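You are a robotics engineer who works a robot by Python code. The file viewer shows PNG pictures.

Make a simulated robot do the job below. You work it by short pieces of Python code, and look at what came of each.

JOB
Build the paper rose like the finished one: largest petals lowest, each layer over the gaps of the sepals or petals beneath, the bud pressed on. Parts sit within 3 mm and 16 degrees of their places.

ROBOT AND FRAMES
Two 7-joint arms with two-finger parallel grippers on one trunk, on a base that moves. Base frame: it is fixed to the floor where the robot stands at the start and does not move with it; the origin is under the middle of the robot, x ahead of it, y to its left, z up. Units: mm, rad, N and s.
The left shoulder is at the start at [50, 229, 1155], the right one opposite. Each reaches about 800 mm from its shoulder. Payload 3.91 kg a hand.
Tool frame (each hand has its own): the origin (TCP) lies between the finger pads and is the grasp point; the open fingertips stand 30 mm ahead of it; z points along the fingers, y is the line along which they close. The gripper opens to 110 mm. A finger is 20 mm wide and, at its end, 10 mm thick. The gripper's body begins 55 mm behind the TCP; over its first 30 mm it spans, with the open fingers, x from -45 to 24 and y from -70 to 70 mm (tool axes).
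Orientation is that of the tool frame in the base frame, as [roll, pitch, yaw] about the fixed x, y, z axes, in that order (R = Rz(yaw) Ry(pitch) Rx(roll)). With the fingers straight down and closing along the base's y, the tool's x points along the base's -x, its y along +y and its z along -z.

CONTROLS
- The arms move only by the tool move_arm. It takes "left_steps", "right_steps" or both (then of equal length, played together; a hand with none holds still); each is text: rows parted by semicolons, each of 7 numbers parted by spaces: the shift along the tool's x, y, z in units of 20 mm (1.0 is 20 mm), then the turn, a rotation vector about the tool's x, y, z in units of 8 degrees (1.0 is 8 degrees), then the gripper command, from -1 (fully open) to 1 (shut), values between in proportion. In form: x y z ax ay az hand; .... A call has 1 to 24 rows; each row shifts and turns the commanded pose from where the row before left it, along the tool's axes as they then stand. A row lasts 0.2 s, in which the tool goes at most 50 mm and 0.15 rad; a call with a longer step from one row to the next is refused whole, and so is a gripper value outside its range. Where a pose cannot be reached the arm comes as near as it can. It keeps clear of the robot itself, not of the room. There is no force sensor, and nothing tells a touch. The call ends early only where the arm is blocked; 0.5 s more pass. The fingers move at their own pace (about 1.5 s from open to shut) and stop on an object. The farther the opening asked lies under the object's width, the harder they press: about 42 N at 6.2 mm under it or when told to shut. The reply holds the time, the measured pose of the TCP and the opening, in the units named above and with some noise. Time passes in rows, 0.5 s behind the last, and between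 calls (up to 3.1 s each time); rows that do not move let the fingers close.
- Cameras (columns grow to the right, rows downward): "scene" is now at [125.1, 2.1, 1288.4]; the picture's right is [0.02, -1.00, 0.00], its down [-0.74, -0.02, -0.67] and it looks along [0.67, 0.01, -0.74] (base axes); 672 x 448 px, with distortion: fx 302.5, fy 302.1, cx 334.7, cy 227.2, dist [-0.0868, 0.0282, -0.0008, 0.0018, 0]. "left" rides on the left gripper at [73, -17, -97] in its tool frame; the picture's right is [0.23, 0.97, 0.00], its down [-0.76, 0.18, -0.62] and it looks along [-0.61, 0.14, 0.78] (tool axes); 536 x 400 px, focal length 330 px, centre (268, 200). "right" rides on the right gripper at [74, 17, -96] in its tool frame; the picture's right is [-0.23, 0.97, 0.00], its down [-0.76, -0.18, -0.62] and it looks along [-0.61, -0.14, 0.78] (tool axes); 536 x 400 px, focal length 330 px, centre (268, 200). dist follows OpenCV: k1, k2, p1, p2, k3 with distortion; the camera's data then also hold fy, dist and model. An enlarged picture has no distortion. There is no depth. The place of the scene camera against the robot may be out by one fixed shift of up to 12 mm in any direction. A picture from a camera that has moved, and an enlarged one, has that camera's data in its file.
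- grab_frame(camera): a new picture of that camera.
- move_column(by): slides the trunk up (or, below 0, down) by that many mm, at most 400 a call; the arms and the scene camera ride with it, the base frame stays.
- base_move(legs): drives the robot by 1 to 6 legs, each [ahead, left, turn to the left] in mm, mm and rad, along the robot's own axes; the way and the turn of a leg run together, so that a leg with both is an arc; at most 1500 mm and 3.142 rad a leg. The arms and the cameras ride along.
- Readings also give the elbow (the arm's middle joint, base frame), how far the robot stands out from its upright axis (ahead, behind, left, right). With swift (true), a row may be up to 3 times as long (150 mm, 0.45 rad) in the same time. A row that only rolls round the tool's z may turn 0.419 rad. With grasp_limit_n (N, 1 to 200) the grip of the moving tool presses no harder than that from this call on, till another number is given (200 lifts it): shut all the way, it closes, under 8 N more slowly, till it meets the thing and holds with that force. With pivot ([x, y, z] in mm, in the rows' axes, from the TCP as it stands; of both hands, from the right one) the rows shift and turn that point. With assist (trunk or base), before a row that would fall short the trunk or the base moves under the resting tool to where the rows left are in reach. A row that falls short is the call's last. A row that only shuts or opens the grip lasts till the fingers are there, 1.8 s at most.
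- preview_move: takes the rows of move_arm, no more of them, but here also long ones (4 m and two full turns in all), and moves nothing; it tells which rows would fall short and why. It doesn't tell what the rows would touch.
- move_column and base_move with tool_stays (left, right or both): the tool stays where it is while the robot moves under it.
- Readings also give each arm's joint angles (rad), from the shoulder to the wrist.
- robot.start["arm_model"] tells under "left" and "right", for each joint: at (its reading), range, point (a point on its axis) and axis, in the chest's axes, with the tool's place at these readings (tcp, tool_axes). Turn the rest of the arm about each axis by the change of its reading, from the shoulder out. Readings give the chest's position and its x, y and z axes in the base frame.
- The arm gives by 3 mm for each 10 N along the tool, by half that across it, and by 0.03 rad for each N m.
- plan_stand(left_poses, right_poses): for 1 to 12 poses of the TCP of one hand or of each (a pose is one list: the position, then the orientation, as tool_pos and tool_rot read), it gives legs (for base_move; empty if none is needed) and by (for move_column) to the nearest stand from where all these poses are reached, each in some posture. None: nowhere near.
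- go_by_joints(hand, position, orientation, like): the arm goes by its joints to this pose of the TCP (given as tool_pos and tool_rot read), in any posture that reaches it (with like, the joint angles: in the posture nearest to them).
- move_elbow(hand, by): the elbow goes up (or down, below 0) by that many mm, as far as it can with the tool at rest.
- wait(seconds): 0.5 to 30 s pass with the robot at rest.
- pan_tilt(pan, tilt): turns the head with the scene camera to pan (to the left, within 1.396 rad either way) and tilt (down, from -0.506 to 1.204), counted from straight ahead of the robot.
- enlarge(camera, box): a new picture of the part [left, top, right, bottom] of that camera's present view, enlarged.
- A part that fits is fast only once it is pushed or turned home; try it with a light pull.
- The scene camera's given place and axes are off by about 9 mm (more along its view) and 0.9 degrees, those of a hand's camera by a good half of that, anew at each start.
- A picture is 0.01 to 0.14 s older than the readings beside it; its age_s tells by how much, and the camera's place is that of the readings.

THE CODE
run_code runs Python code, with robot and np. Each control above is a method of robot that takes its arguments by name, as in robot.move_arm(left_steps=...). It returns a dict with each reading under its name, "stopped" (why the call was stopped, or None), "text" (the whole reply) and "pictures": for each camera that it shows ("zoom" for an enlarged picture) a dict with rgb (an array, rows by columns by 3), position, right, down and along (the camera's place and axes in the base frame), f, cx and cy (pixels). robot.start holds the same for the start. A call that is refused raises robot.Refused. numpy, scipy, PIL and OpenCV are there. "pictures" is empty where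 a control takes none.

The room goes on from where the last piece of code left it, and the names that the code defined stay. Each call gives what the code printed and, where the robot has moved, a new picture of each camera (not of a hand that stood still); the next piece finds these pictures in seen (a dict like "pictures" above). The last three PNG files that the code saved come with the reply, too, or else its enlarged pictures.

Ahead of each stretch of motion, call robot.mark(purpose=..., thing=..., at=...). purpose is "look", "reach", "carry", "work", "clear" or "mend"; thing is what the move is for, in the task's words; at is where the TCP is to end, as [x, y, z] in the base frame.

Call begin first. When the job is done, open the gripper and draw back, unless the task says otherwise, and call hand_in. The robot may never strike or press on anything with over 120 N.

Request:
begin()

```text
The code runs in /workdir/runs/start0.
clock: 0.0
left_tool_pos: [365.1, 199.2, 1132.7]
left_tool_rot: [-3.14, 0.0, -3.141]
left_grip_width: 110.3
left_joint angles: [1.703, 0.846, -1.136, 2.014, 1.904, -2.004, 1.262]
left_elbow: [264.8, 447.8, 1192.9]
right_tool_pos: [334.7, -109.9, 1187.7]
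right_tool_rot: [-3.141, 0.0, 3.141]
right_grip_width: 109.9
right_joint angles: [1.868, 0.555, -1.131, 1.925, -1.086, 2.011, -1.602]
right_elbow: [307.0, -379.7, 1242.3]
trunk travel left (down, up): [-375.0, 128.0]
robot x, y, heading: [-0.5, 1.6, -0.008]
stands out: [411.0, 295.0, 517.0, 444.0]
chest position: [-0.3, -0.1, 1155.1]
chest axes: [[1.0, 0.0, 0.0], [0.0, 1.0, 0.0], [0.0, 0.0, 1.0]]
head pan, tilt: [0.023, 0.831]
at 0 s; pictures: scene, right, left
```

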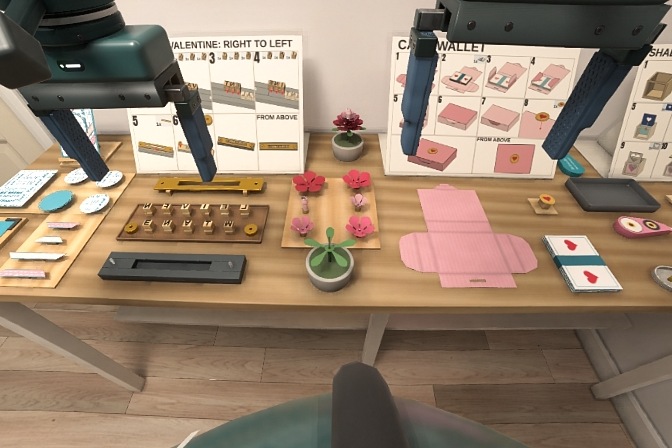

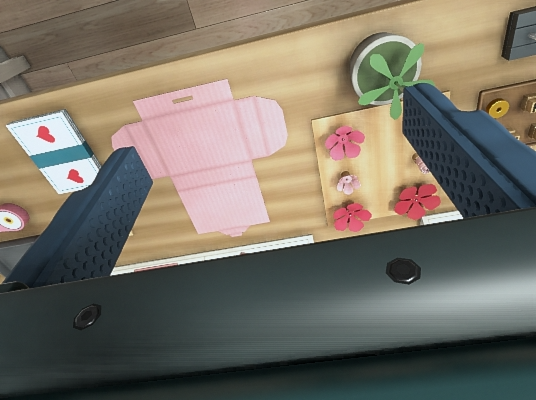

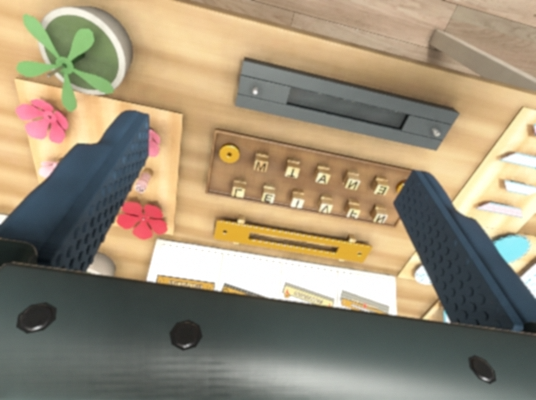

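```python
from PIL import Image
import json
print(robot.start.keys())
for k,p in robot.start['pictures'].items():
    print(k,{a:b for a,b in p.items() if a!='rgb'})
print(robot.start['arm_model'])
z=robot.enlarge(camera='scene',box=[270,160,390,300])
z1=z['pictures']['zoom'];print({a:b for a,b in z1.items() if a!='rgb'}, z1['rgb'].shape)
z=robot.enlarge(camera='scene',box=[315,100,381,166]);z2=z['pictures']['zoom']
z=robot.enlarge(camera='right',box=[310,20,460,245]);z3=z['pictures']['zoom']
```

```text
dict_keys(['stopped', 'text', 'clock', 'left_tool_pos', 'left_tool_rot', 'left_grip_width', 'left_joint angles', 'left_elbow', 'right_tool_pos', 'right_tool_rot', 'right_grip_width', 'right_joint angles', 'right_elbow', 'trunk travel left (down, up)', 'robot x, y, heading', 'stands out', 'chest position', 'chest axes', 'head pan, tilt', 'pictures', 'arm_model'])
scene {'position': array([ 125.1,    2.1, 1288.4]), 'right': array([ 0.0219, -0.9998,  0.    ]), 'down': array([-0.7386, -0.0162, -0.674 ]), 'along': array([ 0.6738,  0.0147, -0.7388]), 'f': 302.5, 'cx': 334.7, 'cy': 227.2, 'fy': 302.1, 'dist': array([-0.0868,  0.0282, -0.0008,  0.0018,  0.    ]), 'model': 'radial', 'age_s': 0.035}
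right {'position': array([ 260.4,  -93.9, 1285.7]), 'right': array([2.277e-01, 9.738e-01, 1.000e-04]), 'down': array([ 0.7611, -0.178 ,  0.6237]), 'along': array([ 0.6074, -0.142 , -0.7816]), 'f': 329.5, 'cx': 268.0, 'cy': 200.0, 'age_s': 0.037}
left {'position': array([ 293.7,  180.9, 1230. ]), 'right': array([-0.2261,  0.9741, -0.0013]), 'down': array([0.7632, 0.178 , 0.6212]), 'along': array([ 0.6054,  0.1395, -0.7837]), 'f': 329.5, 'cx': 268.0, 'cy': 200.0, 'age_s': 0.015}
{'left': {'at': [1.70327, 0.84683, -1.13621, 2.01376, 1.90433, -2.00399, 1.26135], 'range': [[-1.15192, 2.96706], [-0.40143, 2.56563], [-2.56563, 2.56563], [0.03491, 2.51327], [-2.86234, 2.86234], [-2.00713, 2.00713], [-3.00197, 3.00197]], 'point': [[50.0, 164.6, 0.0], [50.0, 229.0, 0.0], [111.1, 298.7, 8.1], [265.9, 449.2, 37.3], [309.6, 374.7, 83.6], [366.1, 198.5, 169.4], [366.1, 198.4, 114.4]], 'axis': [[0.0, -1.0, 0.0], [-0.1321, 0.0, 0.9912], [-0.6565, -0.7492, -0.0875], [0.4325, -0.2789, -0.8574], [-0.2769, 0.8639, -0.4207], [-0.9524, -0.3049, 0.0005], [0.0002, 0.0011, 1.0]], 'slides': [False, False, False, False, False, False, False], 'tcp': [366.1, 198.2, -20.6], 'tool_axes': [[-1.0, -0.0005, 0.0002], [-0.0005, 1.0, -0.0011], [-0.0002, -0.0011, -1.0]]}, 'right': {'at': [1.8668, 0.55432, -1.1315, 1.9258, -1.0849, 2.00992, -1.60221], 'range': [[-1.15192, 2.96706], [-0.40143, 2.56563], [-2.56563, 2.56563], [0.03491, 2.51327], [-2.86234, 2.86234], [-2.00713, 2.00713], [-3.00197, 3.00197]], 'point': [[50.0, -164.6, 0.0], [50.0, -229.0, 0.0], [125.6, -278.0, 23.1], [308.7, -376.8, 87.8], [329.0, -294.5, 137.1], [334.8, -110.0, 223.9], [334.8, -109.9, 168.9]], 'axis': [[0.0, -1.0, 0.0], [0.2917, 0.0, -0.9565], [0.8133, -0.5264, 0.248], [-0.4781, -0.3616, 0.8004], [0.0283, 0.9045, 0.4255], [-0.9995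, 0.031, 0.0005], [-0.0005, 0.0003, -1.0]], 'slides': [False, False, False, False, False, False, False], 'tcp': [334.7, -109.9, 33.9], 'tool_axes': [[-1.0, -0.0005, 0.0005], [-0.0005, 1.0, 0.0003], [-0.0005, 0.0003, -1.0]]}}
{'position': array([ 125.1,    2.1, 1288.4]), 'right': array([ 0.0219, -0.9998,  0.    ]), 'down': array([-0.7386, -0.0162, -0.674 ]), 'along': array([ 0.6738,  0.0147, -0.7388]), 'f': 957.6, 'cx': 351.3, 'cy': 214.6, 'age_s': 0.035} (448, 672, 3)
at 0 s; pictures: 002_zoom.png, 003_zoom.png, 004_zoom.png
```

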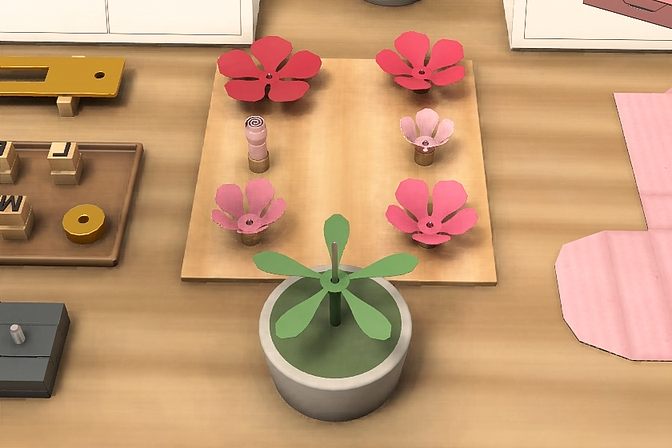

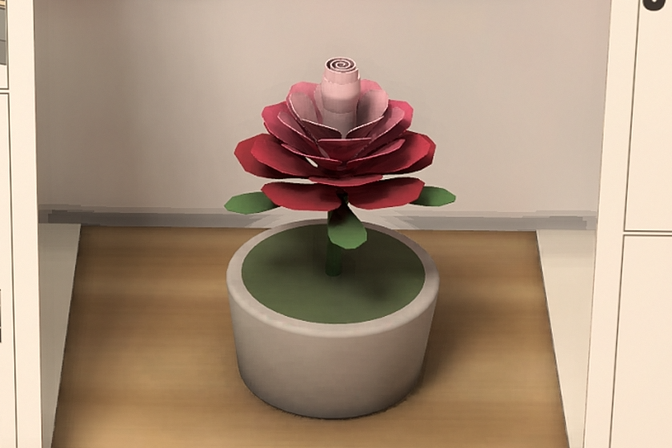

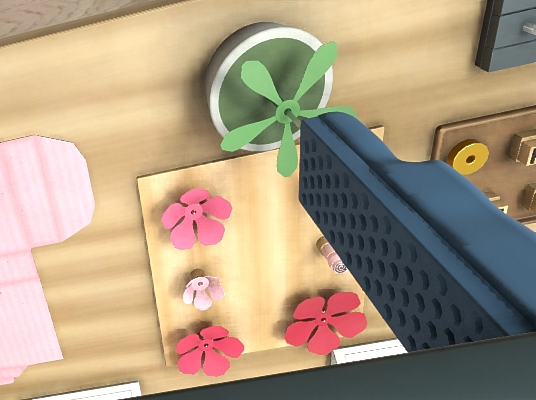

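```python
Z={}
def zoom(cam,box,name=None):
    p=robot.enlarge(camera=cam,box=box)['pictures']['zoom']
    if name: Z[name]=p
    return p
zoom('scene',[285,165,341,205],'sA');zoom('scene',[330,165,386,205],'sB');zoom('scene',[282,192,348,242],'sC')
```

```text
at 0 s; pictures: 005_zoom.png, 006_zoom.png, 007_zoom.png
```

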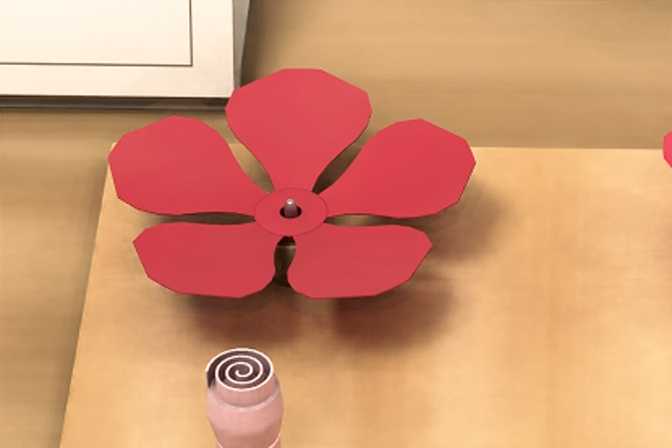

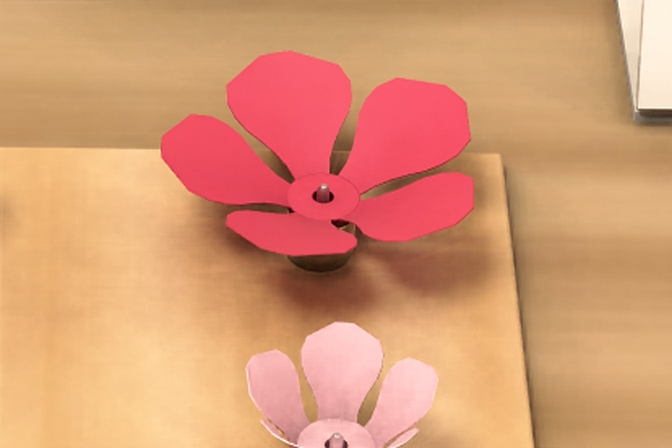

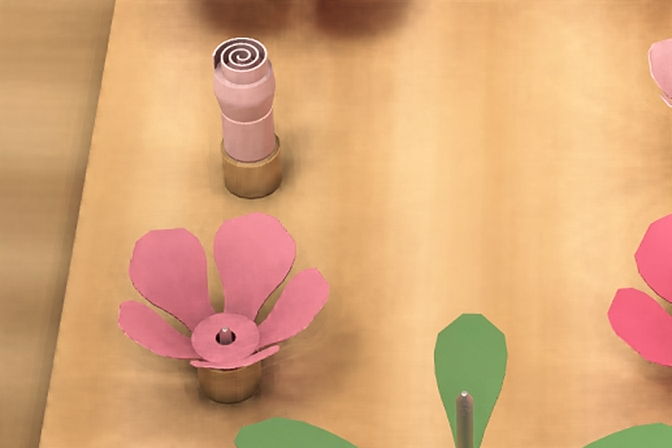

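```python
zoom('scene',[330,192,396,242],'sD');zoom('scene',[292,220,370,276],'sE');zoom('scene',[328,105,372,145],'sF')
```

```text
at 0 s; pictures: 008_zoom.png, 009_zoom.png, 010_zoom.png
```

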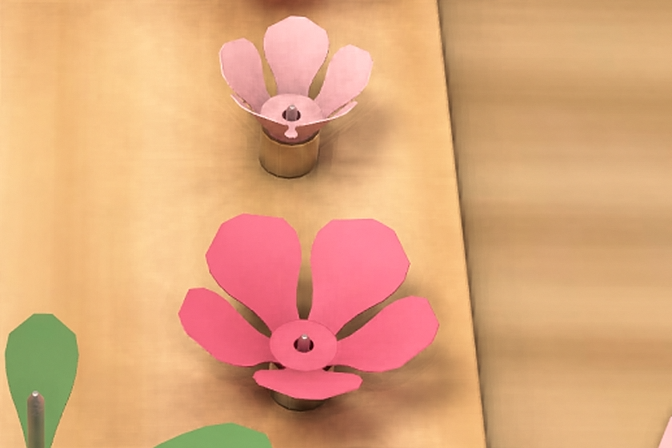

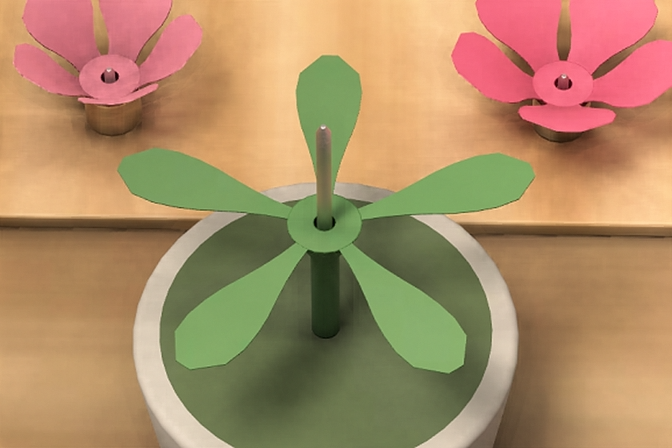

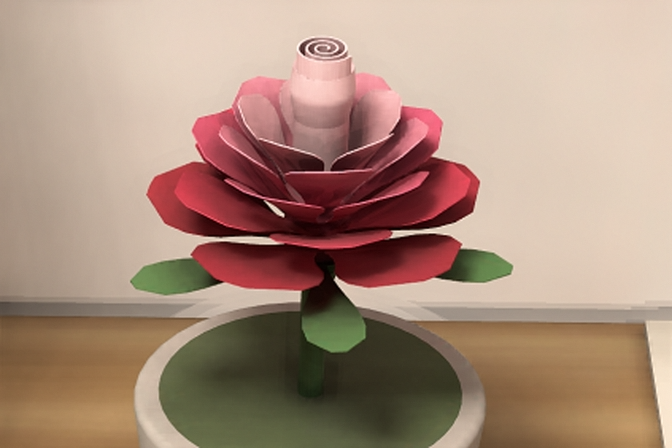

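```python
zoom('right',[315,115,395,175],'rA');zoom('right',[315,170,405,240],'rB');zoom('right',[345,35,445,125],'rC')
```

```text
at 0 s; pictures: 011_zoom.png, 012_zoom.png, 013_zoom.png
```

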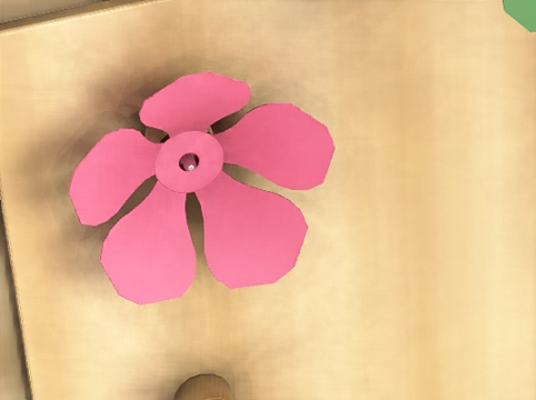

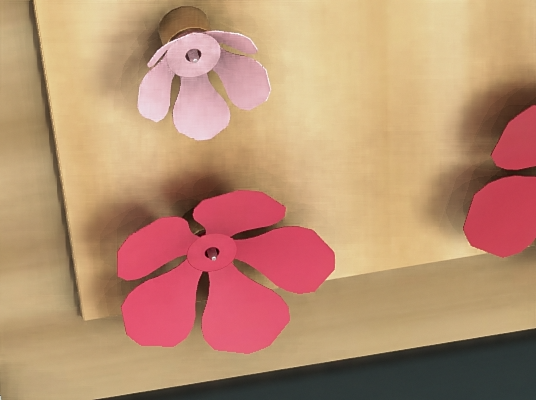

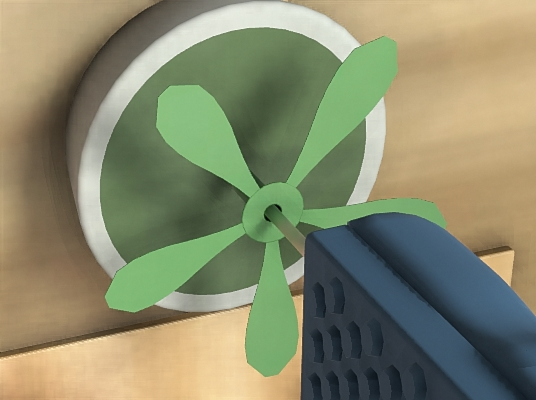

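```python
zoom('right',[375,150,455,225],'rD');zoom('left',[5,10,135,120],'lA');zoom('left',[100,150,190,245],'lB')
```

```text
at 0 s; pictures: 014_zoom.png, 015_zoom.png, 016_zoom.png
```

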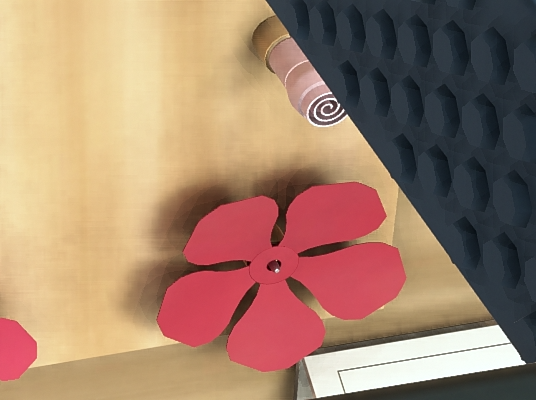

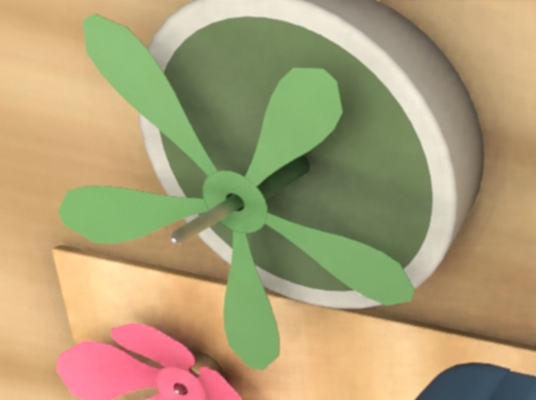

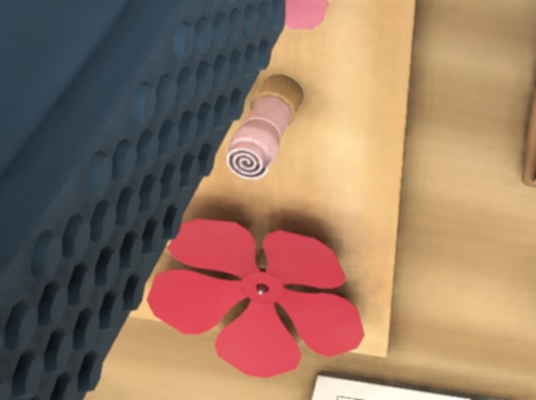

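```python
def ray(p,u,v):
    d=p['along']+p['right']*(u-p['cx'])/p['f']+p['down']*(v-p['cy'])/p['f']
    return np.array(p['position'],float),d/np.linalg.norm(d)
def tri(obs):
    A=np.zeros((3,3));b=np.zeros(3);R=[]
    for n,u,v in obs:
        o,d=ray(Z[n] if isinstance(n,str) else n,u,v);M=np.eye(3)-np.outer(d,d);A+=M;b+=M@o;R.append((o,M))
    x=np.linalg.solve(A,b)
    return x.round(1),[round(float(np.linalg.norm(M@(x-o))),1) for o,M in R]
def proj(p,X):
    d=np.asarray(X,float)-p['position'];z=d@p['along']
    return np.stack([p['cx']+p['f']*(d@p['right'])/z,p['cy']+p['f']*(d@p['down'])/z],-1)
def onz(p,u,v,z):
    o,d=ray(Z[p] if isinstance(p,str) else p,u,v);return o+d*(z-o[2])/d[2]
for n,p in Z.items(): print(n,p['f'],p['cx'],p['cy'],p['rgb'].shape,p['position'],p['along'])
print('sepal hub',tri([('sE',324,223),('rC',273,212),('lA',235,203)]),tri([('rC',273,212),('lA',235,203)]))
print('stem tip',tri([('sE',323,127),('lA',175,239)]))
print('stem bottom',tri([('sE',325,330),('lA',300,166)]))
print('L1 hub',tri([('sA',290,211),('rD',274,266),('lB',262,288)]),tri([('rD',274,266),('lB',262,288)]))
print('L2 hub',tri([('sB',323,196),('rB',212,253)]))
print('L3 hub',tri([('sD',304,344),('rA',189,161),('lA',180,389)]),tri([('rA',189,161),('lA',180,389)]))
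print('L5 hub',tri([('sD',291,114),('rB',194,55)]))
print('bud top',tri([('sC',240,54),('rD',328,109),('lB',247,162)]),tri([('rD',328,109),('lB',247,162)]))
print('board corner',tri([('sB',501,154),('rB',84,320)]))
print('board corner2',tri([('rC',512,248),]*1+[('rC',512,249)]) if 0 else '')
```

```text
sA 3354.7 578.4 694.7 (448, 672, 3) [ 125.1    2.1 1288.4] [ 0.6738  0.0147 -0.7388]
sB 3362.0 75.9 695.3 (448, 672, 3) [ 125.1    2.1 1288.4] [ 0.6738  0.0147 -0.7388]
sC 2694.3 512.3 315.2 (448, 672, 3) [ 125.1    2.1 1288.4] [ 0.6738  0.0147 -0.7388]
sD 2694.3 83.0 315.2 (448, 672, 3) [ 125.1    2.1 1288.4] [ 0.6738  0.0147 -0.7388]
sE 2409.0 365.9 57.1 (448, 672, 3) [ 125.1    2.1 1288.4] [ 0.6738  0.0147 -0.7388]
sF 3290.5 168.6 1348.7 (448, 672, 3) [ 125.1    2.1 1288.4] [ 0.6738  0.0147 -0.7388]
rA 2196.8 -312.0 566.7 (400, 536, 3) [ 260.4  -93.9 1285.7] [ 0.6074 -0.142  -0.7816]
rB 1883.0 -257.7 171.4 (400, 536, 3) [ 260.4  -93.9 1285.7] [ 0.6074 -0.142  -0.7816]
rC 1464.5 -296.4 733.3 (400, 536, 3) [ 260.4  -93.9 1285.7] [ 0.6074 -0.142  -0.7816]
rD 1757.4 -516.0 266.7 (400, 536, 3) [ 260.4  -93.9 1285.7] [ 0.6074 -0.142  -0.7816]
lA 1198.3 974.5 690.9 (400, 536, 3) [ 293.7  180.9 1230. ] [ 0.6054  0.1395 -0.7837]
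lB 1387.5 785.9 210.5 (400, 536, 3) [ 293.7  180.9 1230. ] [ 0.6054  0.1395 -0.7837]
sepal hub (array([422.7,  17.6, 912.6]), [0.8, 4.0, 3.7]) (array([422.6,  18. , 912.6]), [3.8, 3.8])
stem tip (array([426.8,  16.4, 938.9]), [1.0, 1.0])
stem bottom (array([427.7,  16.7, 872.1]), [1.3, 1.3])
L1 hub (array([658.8,  71.7, 850.9]), [2.0, 2.8, 4.6]) (array([658.4,  71.2, 852.6]), [3.7, 3.7])
L2 hub (array([670.6, -38.1, 843.2]), [1.5, 1.5])
L3 hub (array([514.7, -38.4, 853.5]), [1.2, 3.8, 4.0]) (array([515. , -39.1, 853.3]), [3.9, 3.9])
L5 hub (array([588.4, -38.1, 850.3]), [1.7, 1.7])
bud top (array([581.6,  74. , 876. ]), [0.9, 3.1, 4.1]) (array([581.3,  73.9, 877.1]), [3.6, 3.6])
board corner (array([709. , -79.5, 824.1]), [1.9, 1.9])
board corner2
at 0 s; pictures: none, as the robot has not moved
```

```python
for i in range(4):
    r=robot.grab_frame(camera='right');p=r['pictures']['right']
    print({k:v for k,v in r.items() if k not in('pictures','text')},p['position'],p['along'])
print(r['text'])
zoom('right',[95,125,185,195],'rF1');zoom('right',[375,65,465,135],'rF2');zoom('scene',[270,20,430,190],'sG')
```

```text
{'stopped': None, 'taken': ''} [ 260.4  -93.9 1285.7] [ 0.6074 -0.142  -0.7816]
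{'stopped': None, 'taken': ''} [ 260.4  -93.9 1285.7] [ 0.6074 -0.142  -0.7816]
{'stopped': None, 'taken': ''} [ 260.4  -93.9 1285.7] [ 0.6074 -0.142  -0.7816]
{'stopped': None, 'taken': ''} [ 260.4  -93.9 1285.7] [ 0.6074 -0.142  -0.7816]
taken
at 0 s; pictures: 021_zoom.png, 022_zoom.png, 023_zoom.png
```

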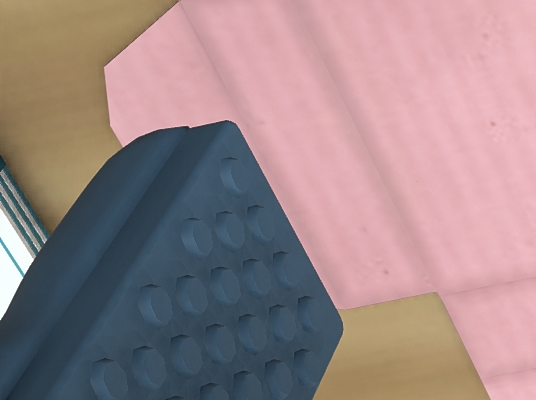

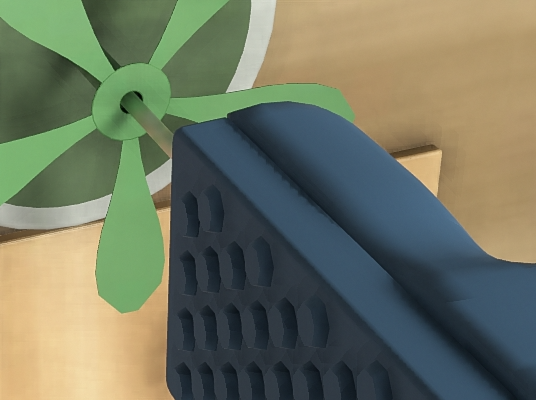

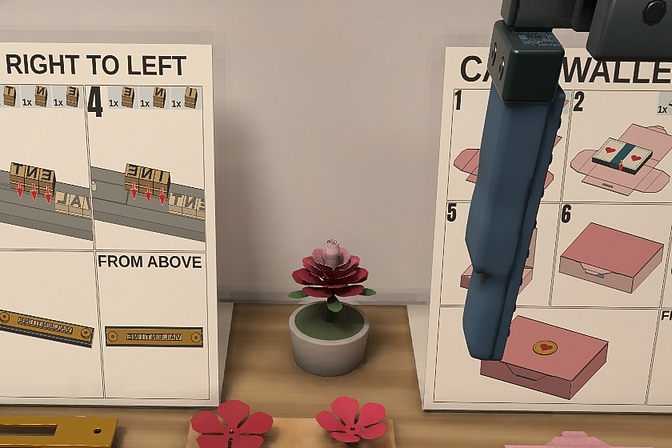

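```python
from scipy.spatial.transform import Rotation as Rot
def RR(rpy): return Rot.from_euler('xyz',rpy).as_matrix()
S=robot.start
Pt=np.array(S['right_tool_pos']);Rt=RR(S['right_tool_rot'])
p=S['pictures']['right']
print('cam in tool',Rt.T@(p['position']-Pt),Rt.T@p['right'],Rt.T@p['down'],Rt.T@p['along'])
for n,u,v,y in [('rF1',232,120,-55),('rF1',345,322,-55),('rF2',174,129,55),('rF2',165,390,55)]:
    o,d=ray(Z[n],u,v);o=Rt.T@(o-Pt);d=Rt.T@d
    print(n,(o+d*(y-o[1])/d[1]).round(1), (o+d*(30-o[2])/d[2]).round(1))
# cards
for u,v in [(218,405),(423,408)]: print('card bottom',onz('sG',u,v,822))
print('board', onz('rF2',438,147,826),onz('rB',84,320,826),onz('lB',387,354,826),onz('lA',55,247,826))
print('corner near right',tri([('lA',55,247),(Z['rA'],0,0)]) if 0 else '')
```

```text
cam in tool [ 74.30946941  15.89788018 -98.00943915] [-2.27122834e-01  9.73934546e-01 -6.77205890e-04] [-0.76120536 -0.17791851 -0.62359467] [-0.60748405 -0.14117675  0.78168381]
rF1 [ 20.  -55.   25.2] [ 17.8 -57.8  30. ]
rF1 [  1.  -55.   25.4] [ -1.7 -57.7  30. ]
rF2 [20.4 55.  23.4] [17.5 57.1 30. ]
rF2 [ 1. 55. 24.] [-2.6 56.9 30. ]
card bottom [732.6487936   93.79382786 822.        ]
card bottom [ 732.29145684 -109.96311855  822.        ]
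board [483.9387383  117.32629655 826.        ] [705.29996853 -80.92918568 826.        ] [714.69863026 112.27817377 826.        ] [491.61685933 -87.90992042 826.        ]
corner near right
at 0 s; pictures: none, as the robot has not moved
```

```python
zoom('left',[95,100,185,170],'lF1');zoom('left',[375,160,465,230],'lF2');zoom('scene',[385,110,445,170],'sH')
```

```text
at 0 s; pictures: 024_zoom.png, 025_zoom.png, 026_zoom.png
```

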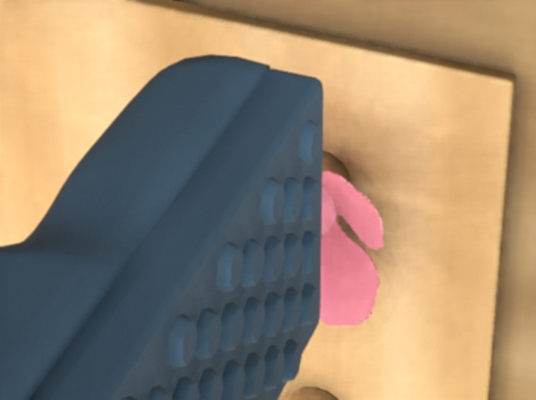

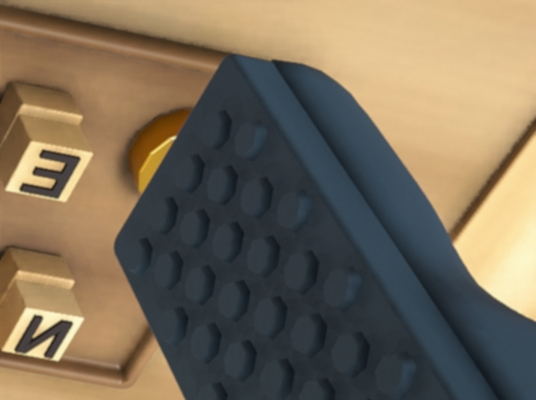

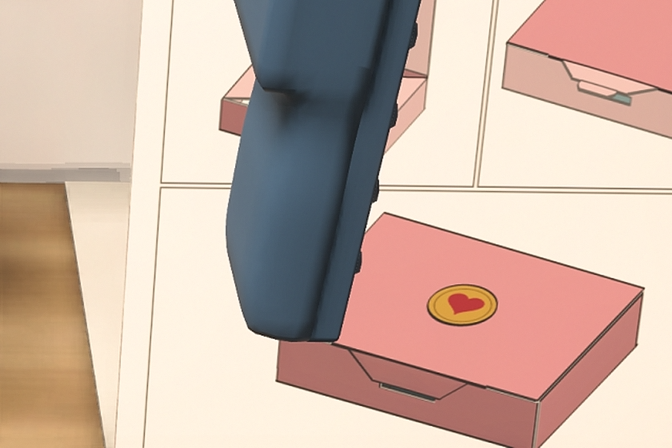

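```python
zoom('scene',[525,110,605,170],'sI');zoom('scene',[170,135,240,190],'sJ');zoom('scene',[60,135,130,190],'sK')
```

```text
at 0 s; pictures: 027_zoom.png, 028_zoom.png, 029_zoom.png
```

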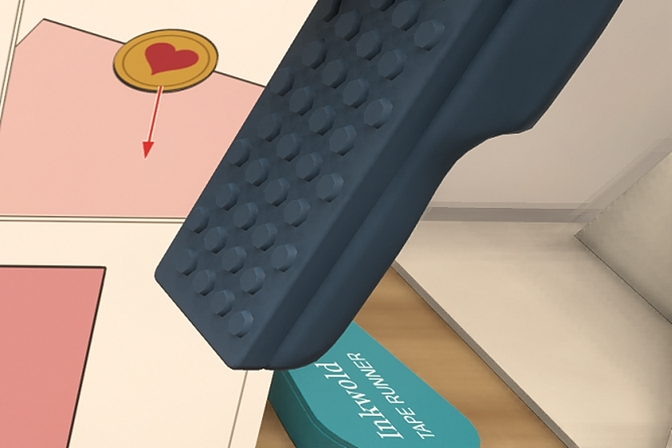

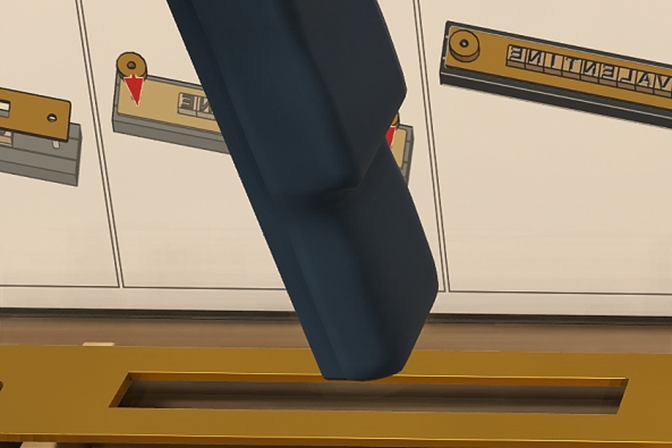

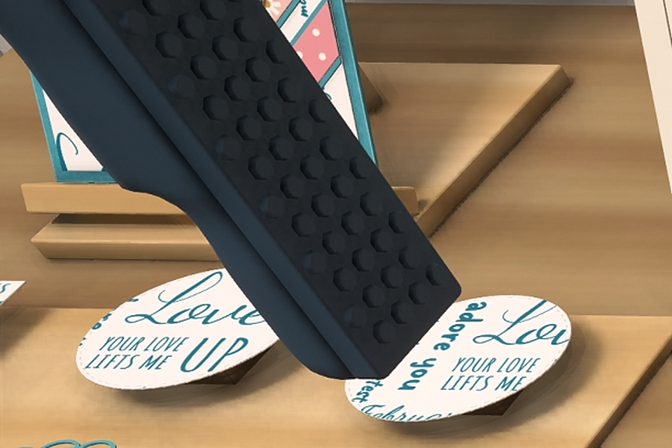

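```python
Pl=np.array(S['left_tool_pos']);Rl=RR(S['left_tool_rot'])
p=S['pictures']['left']
print('cam in tool',Rl.T@(p['position']-Pl))
for n,u,v,y in [('lF1',323,78,-55),('lF1',320,322,-55),('lF2',232,53,55),('lF2',112,247,55)]:
    o,d=ray(Z[n],u,v);o=Rl.T@(o-Pl);d=Rl.T@d
    print(n,(o+d*(y-o[1])/d[1]).round(1), (o+d*(30-o[2])/d[2]).round(1))
for ob in ([('rF1',232,120),('sI',231,370)],[('rF1',345,322),('sI',153,276)],[('rF2',174,129),('sH',338,342)]):
    x,e=tri(ob);print('R',(Rt.T@(x-Pt)).round(1),e)
for ob in ([('lF2',232,53),('sK',386,379)],[('lF2',112,247),('sK',464,290)],[('lF1',323,78),('sJ',325,380)]):
    x,e=tri(ob);print('L',(Rl.T@(x-Pl)).round(1),e)
for n,u,v,y in [('sI',231,370,-55),('sI',153,276,-55),('sH',338,342,55)]:
    o,d=ray(Z[n],u,v);o=Rt.T@(o-Pt);d=Rt.T@d
    print(n,(o+d*(y-o[1])/d[1]).round(1), (o+d*(30-o[2])/d[2]).round(1))
for n,u,v,y in [('sK',386,379,55),('sK',464,290,55),('sJ',325,380,-55)]:
    o,d=ray(Z[n],u,v);o=Rl.T@(o-Pl);d=Rl.T@d
    print(n,(o+d*(y-o[1])/d[1]).round(1), (o+d*(30-o[2])/d[2]).round(1))
```

```text
cam in tool [ 71.41083302 -18.4126233  -97.27079845]
lF1 [  1.8 -55.   38.1] [  6.  -52.8  30. ]
lF1 [-20.  -55.   37.8] [-14.7 -52.9  30. ]
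lF2 [13.9 55.  14.1] [ 5.7 65.5 30. ]
lF2 [-4.4 55.  14.4] [-15.   65.2  30. ]
R [ 16.5 -55.   30.1] [3.1, 3.1]
R [ -3.8 -56.   31.5] [2.8, 2.8]
R [18.6 56.1 27.9] [0.3, 0.3]
L [-5.3 73.2 46.6] [4.0, 4.0]
L [-30.6  76.6  50.1] [2.8, 2.8]
L [  1.2 -55.2  39.5] [0.1, 0.1]
sI [ 11.8 -55.   32.9] [ 16.1 -51.4  30. ]
sI [ -7. -55.  33.] [ -2.2 -51.3  30. ]
sH [15.8 55.  30.1] [16.  55.1 30. ]
sK [ 6.3 55.  35.5] [12.9 47.8 30. ]
sK [-12.9  55.   35.2] [-6.  48.1 30. ]
sJ [  1.  -55.   39.8] [ 13.  -62.1  30. ]
at 0 s; pictures: none, as the robot has not moved
```

```python
import cv2
from scipy.optimize import least_squares
from scipy import ndimage as ndi
def feat(rgb):
    f=cv2.GaussianBlur(rgb.astype(np.float32),(0,0),0.7)
    return (f[...,1]-f[...,2])/(f[...,0]+10), f
def pmask(p,seed,th=0.10,minR=120):
    g,f=feat(p['rgb'])
    m=(g<th)&(f[...,0]>minR)&(f[...,0]-f[...,1]>18)
    m=ndi.binary_opening(m,iterations=1)
    lab,n=ndi.label(m)
    u,v=seed;w=lab[int(v)-25:int(v)+25,int(u)-25:int(u)+25];w=w[w>0]
    return lab==np.bincount(w).argmax()
views={'L1':[('sA',290,211),('rD',274,266),('lB',262,288)],'L2':[('sB',323,196),('rB',212,253)],'L3':[('sD',304,344),('rA',189,161)],'L4':[('sC',225,337)],'L5':[('sD',291,114),('rB',194,55)]}
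tiles=[]
for L,vs in views.items():
    for n,u,v in vs:
        m=pmask(Z[n],(u,v));im=Z[n]['rgb'].copy()
        cs,_=cv2.findContours(m.astype(np.uint8),cv2.RETR_EXTERNAL,cv2.CHAIN_APPROX_NONE)
        cv2.drawContours(im,cs,-1,(0,255,0),1)
        im=np.pad(im,((200,200),(200,200),(0,0)));tiles.append(im[v+200-160:v+200+130,u:u+400])
while len(tiles)%4: tiles.append(tiles[0]*0)
Image.fromarray(np.vstack([np.hstack(tiles[i:i+4]) for i in range(0,len(tiles),4)])).save('seg.png')
```

```text
at 0 s; pictures: seg.png
```

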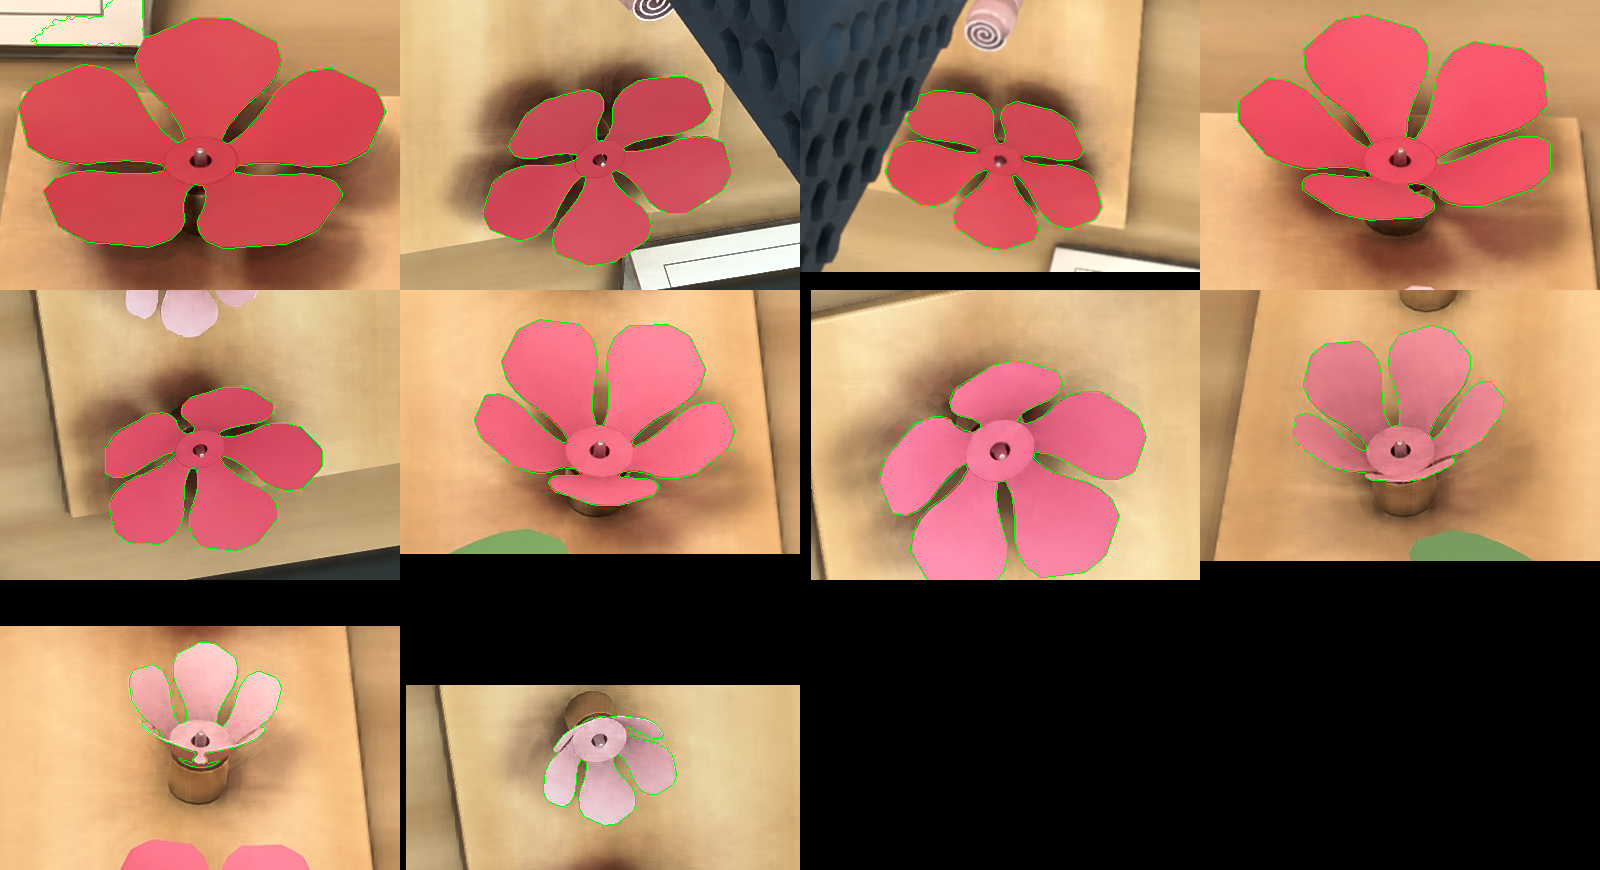

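```python
NS=9
def edge3d(sh):
    r,w,h=sh
    e=np.concatenate([np.stack([r,w,h],1),np.stack([r,-w,h],1)[::-1]])
    return e
def flower(sh,yaw,c,tilt=(0,0)):
    e=edge3d(sh);T=Rot.from_rotvec([tilt[0],tilt[1],0]).as_matrix()
    return np.array([e@Rot.from_euler('z',yaw+k*2*np.pi/5).as_matrix().T@T.T+c for k in range(5)])
def segdist(P,A,B):
    d=B-A;t=np.clip(((P[:,None]-A)*d).sum(-1)/((d*d).sum(-1)+1e-9),0,1)
    return np.linalg.norm(P[:,None]-A-t[...,None]*d,axis=-1).min(1)
def contour_pts(m):
    cs,_=cv2.findContours(m.astype(np.uint8),cv2.RETR_EXTERNAL,cv2.CHAIN_APPROX_NONE)
    return np.vstack([c[:,0] for c in cs]).astype(float)
def init_shape(L,a,W):
    t=np.linspace(0,1,NS);w=np.array([.25,.36,.6,.85,1,1.02,.98,.75,.27])*W
    return np.array([6.5+L*t*np.cos(a),w,-1+L*t*np.sin(a)])
def fit_layer(vs,sh0,yaw0,zh=850,maskf=None):
    data=[]
    for n,u,v in vs:
        p=Z[n];m=pmask(p,(u,v))
        if n=='sA': m[:100,:243]&=(feat(p['rgb'])[1][:100,:243,1]<130)
        c=onz(p,u,v,zh);sc=p['f']/((c-p['position'])@p['along'])
        P=contour_pts(m);P=P[np.linalg.norm(P-[u,v],axis=1)>10*sc][::3]
        data.append((p,c,sc,P,ndi.distance_transform_edt(~m)))
    def unpack(x): return x[1:1+3*NS].reshape(3,NS),x[0],x[1+3*NS:].reshape(-1,2)
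    def res(x,wr):
        sh,yaw,off=unpack(x);out=[]
        for (p,c,sc,P,dt),o in zip(data,off):
            F=proj(p,flower(sh,yaw,c))+o
            out.append((segdist(P,F[:,:-1].reshape(-1,2),F[:,1:].reshape(-1,2)))/sc)
            Q=F.reshape(-1,2);out.append(2*ndi.map_coordinates(dt,[Q[:,1],Q[:,0]],order=1,mode='nearest')/sc)
            out.append(o*0.3)
        d=sh-sh0
        out+= [wr*np.diff(d[0],2),wr*np.diff(d[2],2),0.3*wr*np.diff(d[1],2),0.05*d.ravel(),[d[0,0],d[2,0]*.3]]
        return np.concatenate(out)
    x=np.concatenate([[yaw0],sh0.ravel(),np.zeros(2*len(vs))])
    for wr,fs in((5,2),(1,.3)): x=least_squares(res,x,args=(wr,),loss='soft_l1',f_scale=fs,max_nfev=40).x
    sh,yaw,off=unpack(x);ims=[]
    for (p,c,sc,P,dt),o,(n,u,v) in zip(data,off,vs):
        im=p['rgb'].copy();F=proj(p,flower(sh,yaw,c))+o
        cv2.polylines(im,[(f*16).astype(np.int32) for f in F],False,(0,255,255),1,cv2.LINE_AA,4)
        im=np.pad(im,((200,200),(200,200),(0,0)));ims.append(im[v+200-160:v+200+130,u:u+400])
    return sh,yaw,ims
def sheet(tiles,name,nc=4):
    tiles=list(tiles)
    while len(tiles)%nc: tiles.append(tiles[0]*0)
    Image.fromarray(np.vstack([np.hstack(tiles[i:i+nc]) for i in range(0,len(tiles),nc)])).save(name)
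D=np.pi/180
ini={'L1':(33,20,15,0),'L2':(30,28,13,12),'L3':(28,36,12,36),'L4':(25,46,10,-20),'L5':(22,56,8,0)}
SH={};YAW={};tiles=[]
np.set_printoptions(precision=2,suppress=True,linewidth=160)
for L,(l,a,W,y) in ini.items():
    sh,yaw,ims=fit_layer(views[L],init_shape(l,a*D,W),y*D);SH[L]=sh;YAW[L]=yaw;tiles+=ims
    print(L,'yaw',yaw/D);print(sh)
sheet(tiles,'fit.png')
```

```text
L1 yaw -0.022167177235567468
[[ 6.46 10.74 15.03 19.23 23.28 27.35 31.69 34.65 38.86]
 [ 3.59  5.27  8.39 12.43 14.76 15.45 14.32 10.38  3.56]
 [-0.29  0.98  2.36  3.68  4.65  5.39  5.98  6.37  6.77]]
L2 yaw 16.99931977152029
[[ 6.33  9.63 13.01 16.28 19.66 23.52 27.5  30.13 33.65]
 [ 3.58  4.78  7.15 10.37 12.81 13.59 12.56  8.91  3.45]
 [-0.58  1.48  3.61  5.77  7.63  9.14 10.26 10.89 11.63]]
L3 yaw 33.936624556947386
[[ 6.47  9.36 12.1  14.6  17.3  20.29 23.39 25.51 28.67]
 [ 3.82  4.72  6.81  9.46 11.19 11.73 10.83  8.14  2.78]
 [-0.21  2.54  5.35  8.04 10.23 12.06 13.42 14.21 15.24]]
L4 yaw -20.64139177843721
[[ 6.61  8.72 10.71 12.61 14.61 16.8  19.02 21.04 23.26]
 [ 3.26  4.17  5.84  8.01  9.28  9.56  8.91  6.28  2.06]
 [-0.59  2.36  5.32  8.18 10.62 12.53 13.93 14.99 16.15]]
L5 yaw -3.708574655797355
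[[ 6.33  8.36  9.62 10.64 11.65 13.12 14.93 16.62 18.41]
 [ 2.82  3.9   5.25  6.48  7.43  7.73  7.31  5.32  1.76]
 [ 0.85  2.7   4.77  6.93  8.93 10.8  12.33 13.43 14.51]]
at 0 s; pictures: fit.png
```

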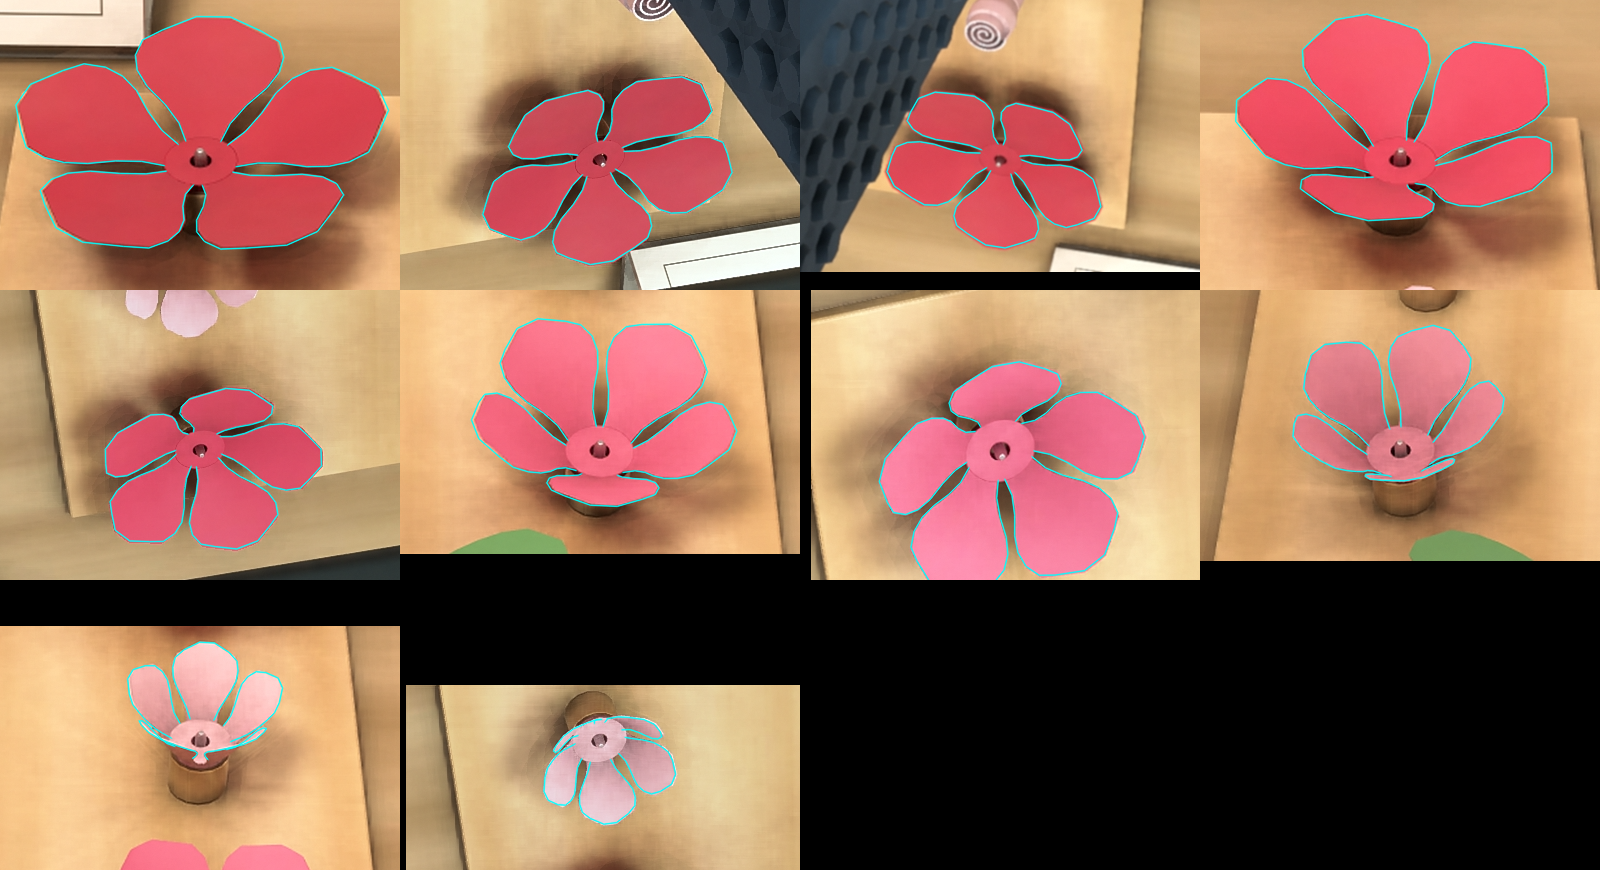

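```python
from scipy.interpolate import CubicSpline, PchipInterpolator
R0=np.diag([-1.,1.,-1.])
def Ryaw(deg): return Rot.from_euler('z',deg,degrees=True).as_matrix()@R0
def gval(w): return float(np.clip(1-w/55.,-1,1))
CMD={'p':np.array([334.7,-109.9,1188.3]),'R':RR(S['right_tool_rot']),'g':-1.0}
LOG=[]
def rows_for(poses,c):
    p,R=c['p'].copy(),c['R'].copy();out=[]
    for q,Q,g in poses:
        s=R.T@(q-p)/20;a=Rot.from_matrix(R.T@Q).as_rotvec()/(8*D)
        out.append(' '.join('%.4f'%x for x in [*s,*a,g]));p,R=q,Q
    return '; '.join(out)
def path(wps,R1=None,g1=None,n=None,vmax=42,rs=(0,1),gs=(0,1),ease=0.75):
    c=CMD;P=np.vstack([c['p']]+[np.asarray(w,float) for w in wps])
    if R1 is None: R1=c['R']
    if g1 is None: g1=c['g']
    s=np.r_[0,np.cumsum(np.linalg.norm(np.diff(P,axis=0),axis=1)+1e-6)]
    f=PchipInterpolator(s/s[-1],P)
    rv=Rot.from_matrix(c['R'].T@R1).as_rotvec()
    def make(n):
        t=np.arange(1,n+1)/n;u=ease*(0.5-0.5*np.cos(np.pi*t))+(1-ease)*t
        k=lambda u,a:float(np.clip((u-a[0])/(a[1]-a[0]),0,1))
        return [(f(x),c['R']@Rot.from_rotvec(rv*k(x,rs)).as_matrix(),c['g']+(g1-c['g'])*k(x,gs)) for x in u]
    if n: return make(n)
    for n in range(2,25):
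        ps=make(n);Q=np.vstack([c['p']]+[a[0] for a in ps]);Rs=[c['R']]+[a[1] for a in ps]
        if np.linalg.norm(np.diff(Q,axis=0),axis=1).max()<=vmax and max(np.linalg.norm(Rot.from_matrix(a.T@b).as_rotvec()) for a,b in zip(Rs,Rs[1:]))<0.135: break
    return ps
def yawof(R): return np.degrees(np.arctan2(R[1,1],R[0,1]))-90
def go(poses,**kw):
    global last
    r=robot.move_arm(right_steps=rows_for(poses,CMD),**kw);last=r
    CMD['p'],CMD['R'],CMD['g']=np.array(poses[-1][0]),poses[-1][1],poses[-1][2]
    LOG.append((dict(CMD),{k:v for k,v in r.items() if k!='pictures'}))
    Rm=RR(r['right_tool_rot'])
    print('rows',len(poses),'stopped',r['stopped'],'cmd',CMD['p'],'meas',r['right_tool_pos'],'rot err deg',Rot.from_matrix(Rm@CMD['R'].T).as_rotvec()/D,'grip',r['right_grip_width'],'chest',r['chest position'])
    return r
o,d=ray(Z['sG'],213,43);print('card top',o+d*660/(d@Z['sG']['along']))
print(robot.preview_move(right_steps=rows_for([(np.array([440,-15,1045.]),Ryaw(8),-.8),(np.array([657,72,930.]),Ryaw(18),-.64),(np.array([657,72,880.]),Ryaw(18),-.64),(np.array([657,72,930.]),Ryaw(18),-.64),(np.array([425,17,1000.]),Ryaw(-18),-.64),(np.array([425,17,950.]),Ryaw(-18),-.64)],CMD))['text'])
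```

```text
card top [ 888.69   91.68 1093.25]
right hand would fall short: row 2, 3, 4, 5 (row 2: joint 2 at its end (1 is at the shoulder); short by 74.0 mm and 0.052 rad; another posture of the arm reaches the last pose; with assist the robot looks for a place from which the rows are in reach)
at 0 s; pictures: scene
```

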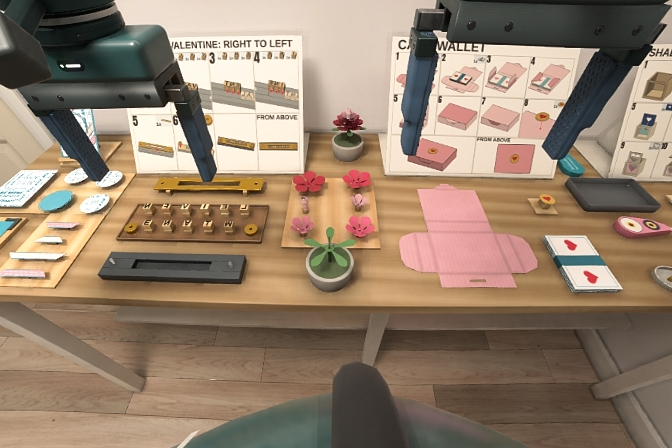

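```python
def pose(x,y,z,yaw): return [x,y,z]+list(Rot.from_matrix(Ryaw(yaw)).as_euler('xyz'))
PS=[pose(659,72,878,18),pose(659,72,940,18),pose(668,-38,885,0),pose(668,-38,940,0),pose(515,-38,890,16),pose(510,74,890,0),pose(582,74,890,0),pose(425,17,945,-18),pose(425,17,1030,-18),pose(425,17,950,18),pose(425,17,1030,18)]
for kw in ({'right_poses':PS},{'left_poses':PS}):
    r=robot.plan_stand(**kw);print(list(kw),r['text'])
AM=S['arm_model']
def fk(q,hand='right',full=False):
    m=AM[hand];T=np.eye(4);pts=[]
    for i in range(7):
        a=np.array(m['axis'][i]);a/=np.linalg.norm(a);p=np.array(m['point'][i]);R=Rot.from_rotvec(a*(q[i]-m['at'][i])).as_matrix()
        pts.append(T[:3,:3]@p+T[:3,3])
        M=np.eye(4);M[:3,:3]=R;M[:3,3]=p-R@p;T=T@M
    out=(T[:3,:3]@np.array(m['tcp'])+T[:3,3],T[:3,:3]@np.array(m['tool_axes']).T)
    return out+(np.array(pts),) if full else out
m=AM['right'];P=np.array(m['point']);print('upper',np.linalg.norm(P[3]-P[1]),'fore',np.linalg.norm(P[5]-P[3]))
sc0=S['pictures']['scene']
def undist(p,u,v):
    K=np.array([[p['f'],0,p['cx']],[0,p['fy'],p['cy']],[0,0,1]]);x=cv2.undistortPoints(np.array([[[u,v]]],float),K,p['dist'])[0,0]
    return p['cx']+p['f']*x[0],p['cy']+p['f']*x[1]
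print('edge',onz(sc0,*undist(sc0,330,308),822),onz(sc0,*undist(sc0,30,298),822),'leg',onz(sc0,*undist(sc0,369,365),0),onz(sc0,*undist(sc0,135,390),0),'own body',onz(sc0,*undist(sc0,330,398),300))
```

```text
['right_poses'] legs: [[150.0, 150.0, 0.0]]
by: 0.0
['left_poses'] legs: [[150.0, -150.0, 0.0]]
by: 0.0
upper 310.61128440544456 fore 300.6437426589817
edge [365.59  15.33 822.  ] [362.86 563.46 822.  ] leg [ 532.63 -130.07    0.  ] [396.25 811.3    0.  ] own body [338.4   21.22 300.  ]
at 0 s; pictures: scene
```

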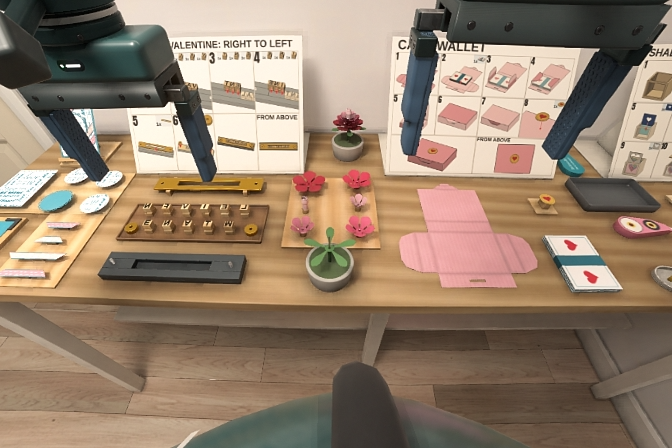

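```python
robot.mark(purpose='reach',thing='largest petal layer',at=[659,72,882])
r=robot.base_move(legs=[[90,180,0]]);print(r['text']);last=r
```

```text
clock: 2.3
left_tool_pos: [456.3, 375.1, 1134.2]
left_tool_rot: [-3.141, 0.0, 3.138]
left_grip_width: 110.3
left_joint angles: [1.703, 0.846, -1.136, 2.014, 1.904, -2.004, 1.262]
left_elbow: [360.7, 628.0, 1191.5]
right_tool_pos: [423.2, 66.4, 1189.9]
right_tool_rot: [-3.141, 0.0, 3.139]
right_grip_width: 109.9
right_joint angles: [1.868, 0.555, -1.131, 1.925, -1.084, 2.011, -1.602]
right_elbow: [396.7, -202.3, 1243.5]
trunk travel left (down, up): [-375.0, 128.0]
robot x, y, heading: [87.5, 177.0, -0.001]
stands out: [411.0, 295.0, 517.0, 445.0]
chest position: [90.6, 178.5, 1155.1]
chest axes: [[1.0, -0.0048, 0.0002], [0.0048, 1.0, 0.0005], [-0.0002, -0.0005, 1.0]]
head pan, tilt: [0.021, 0.831]
at 2 s; pictures: scene, right, left
```

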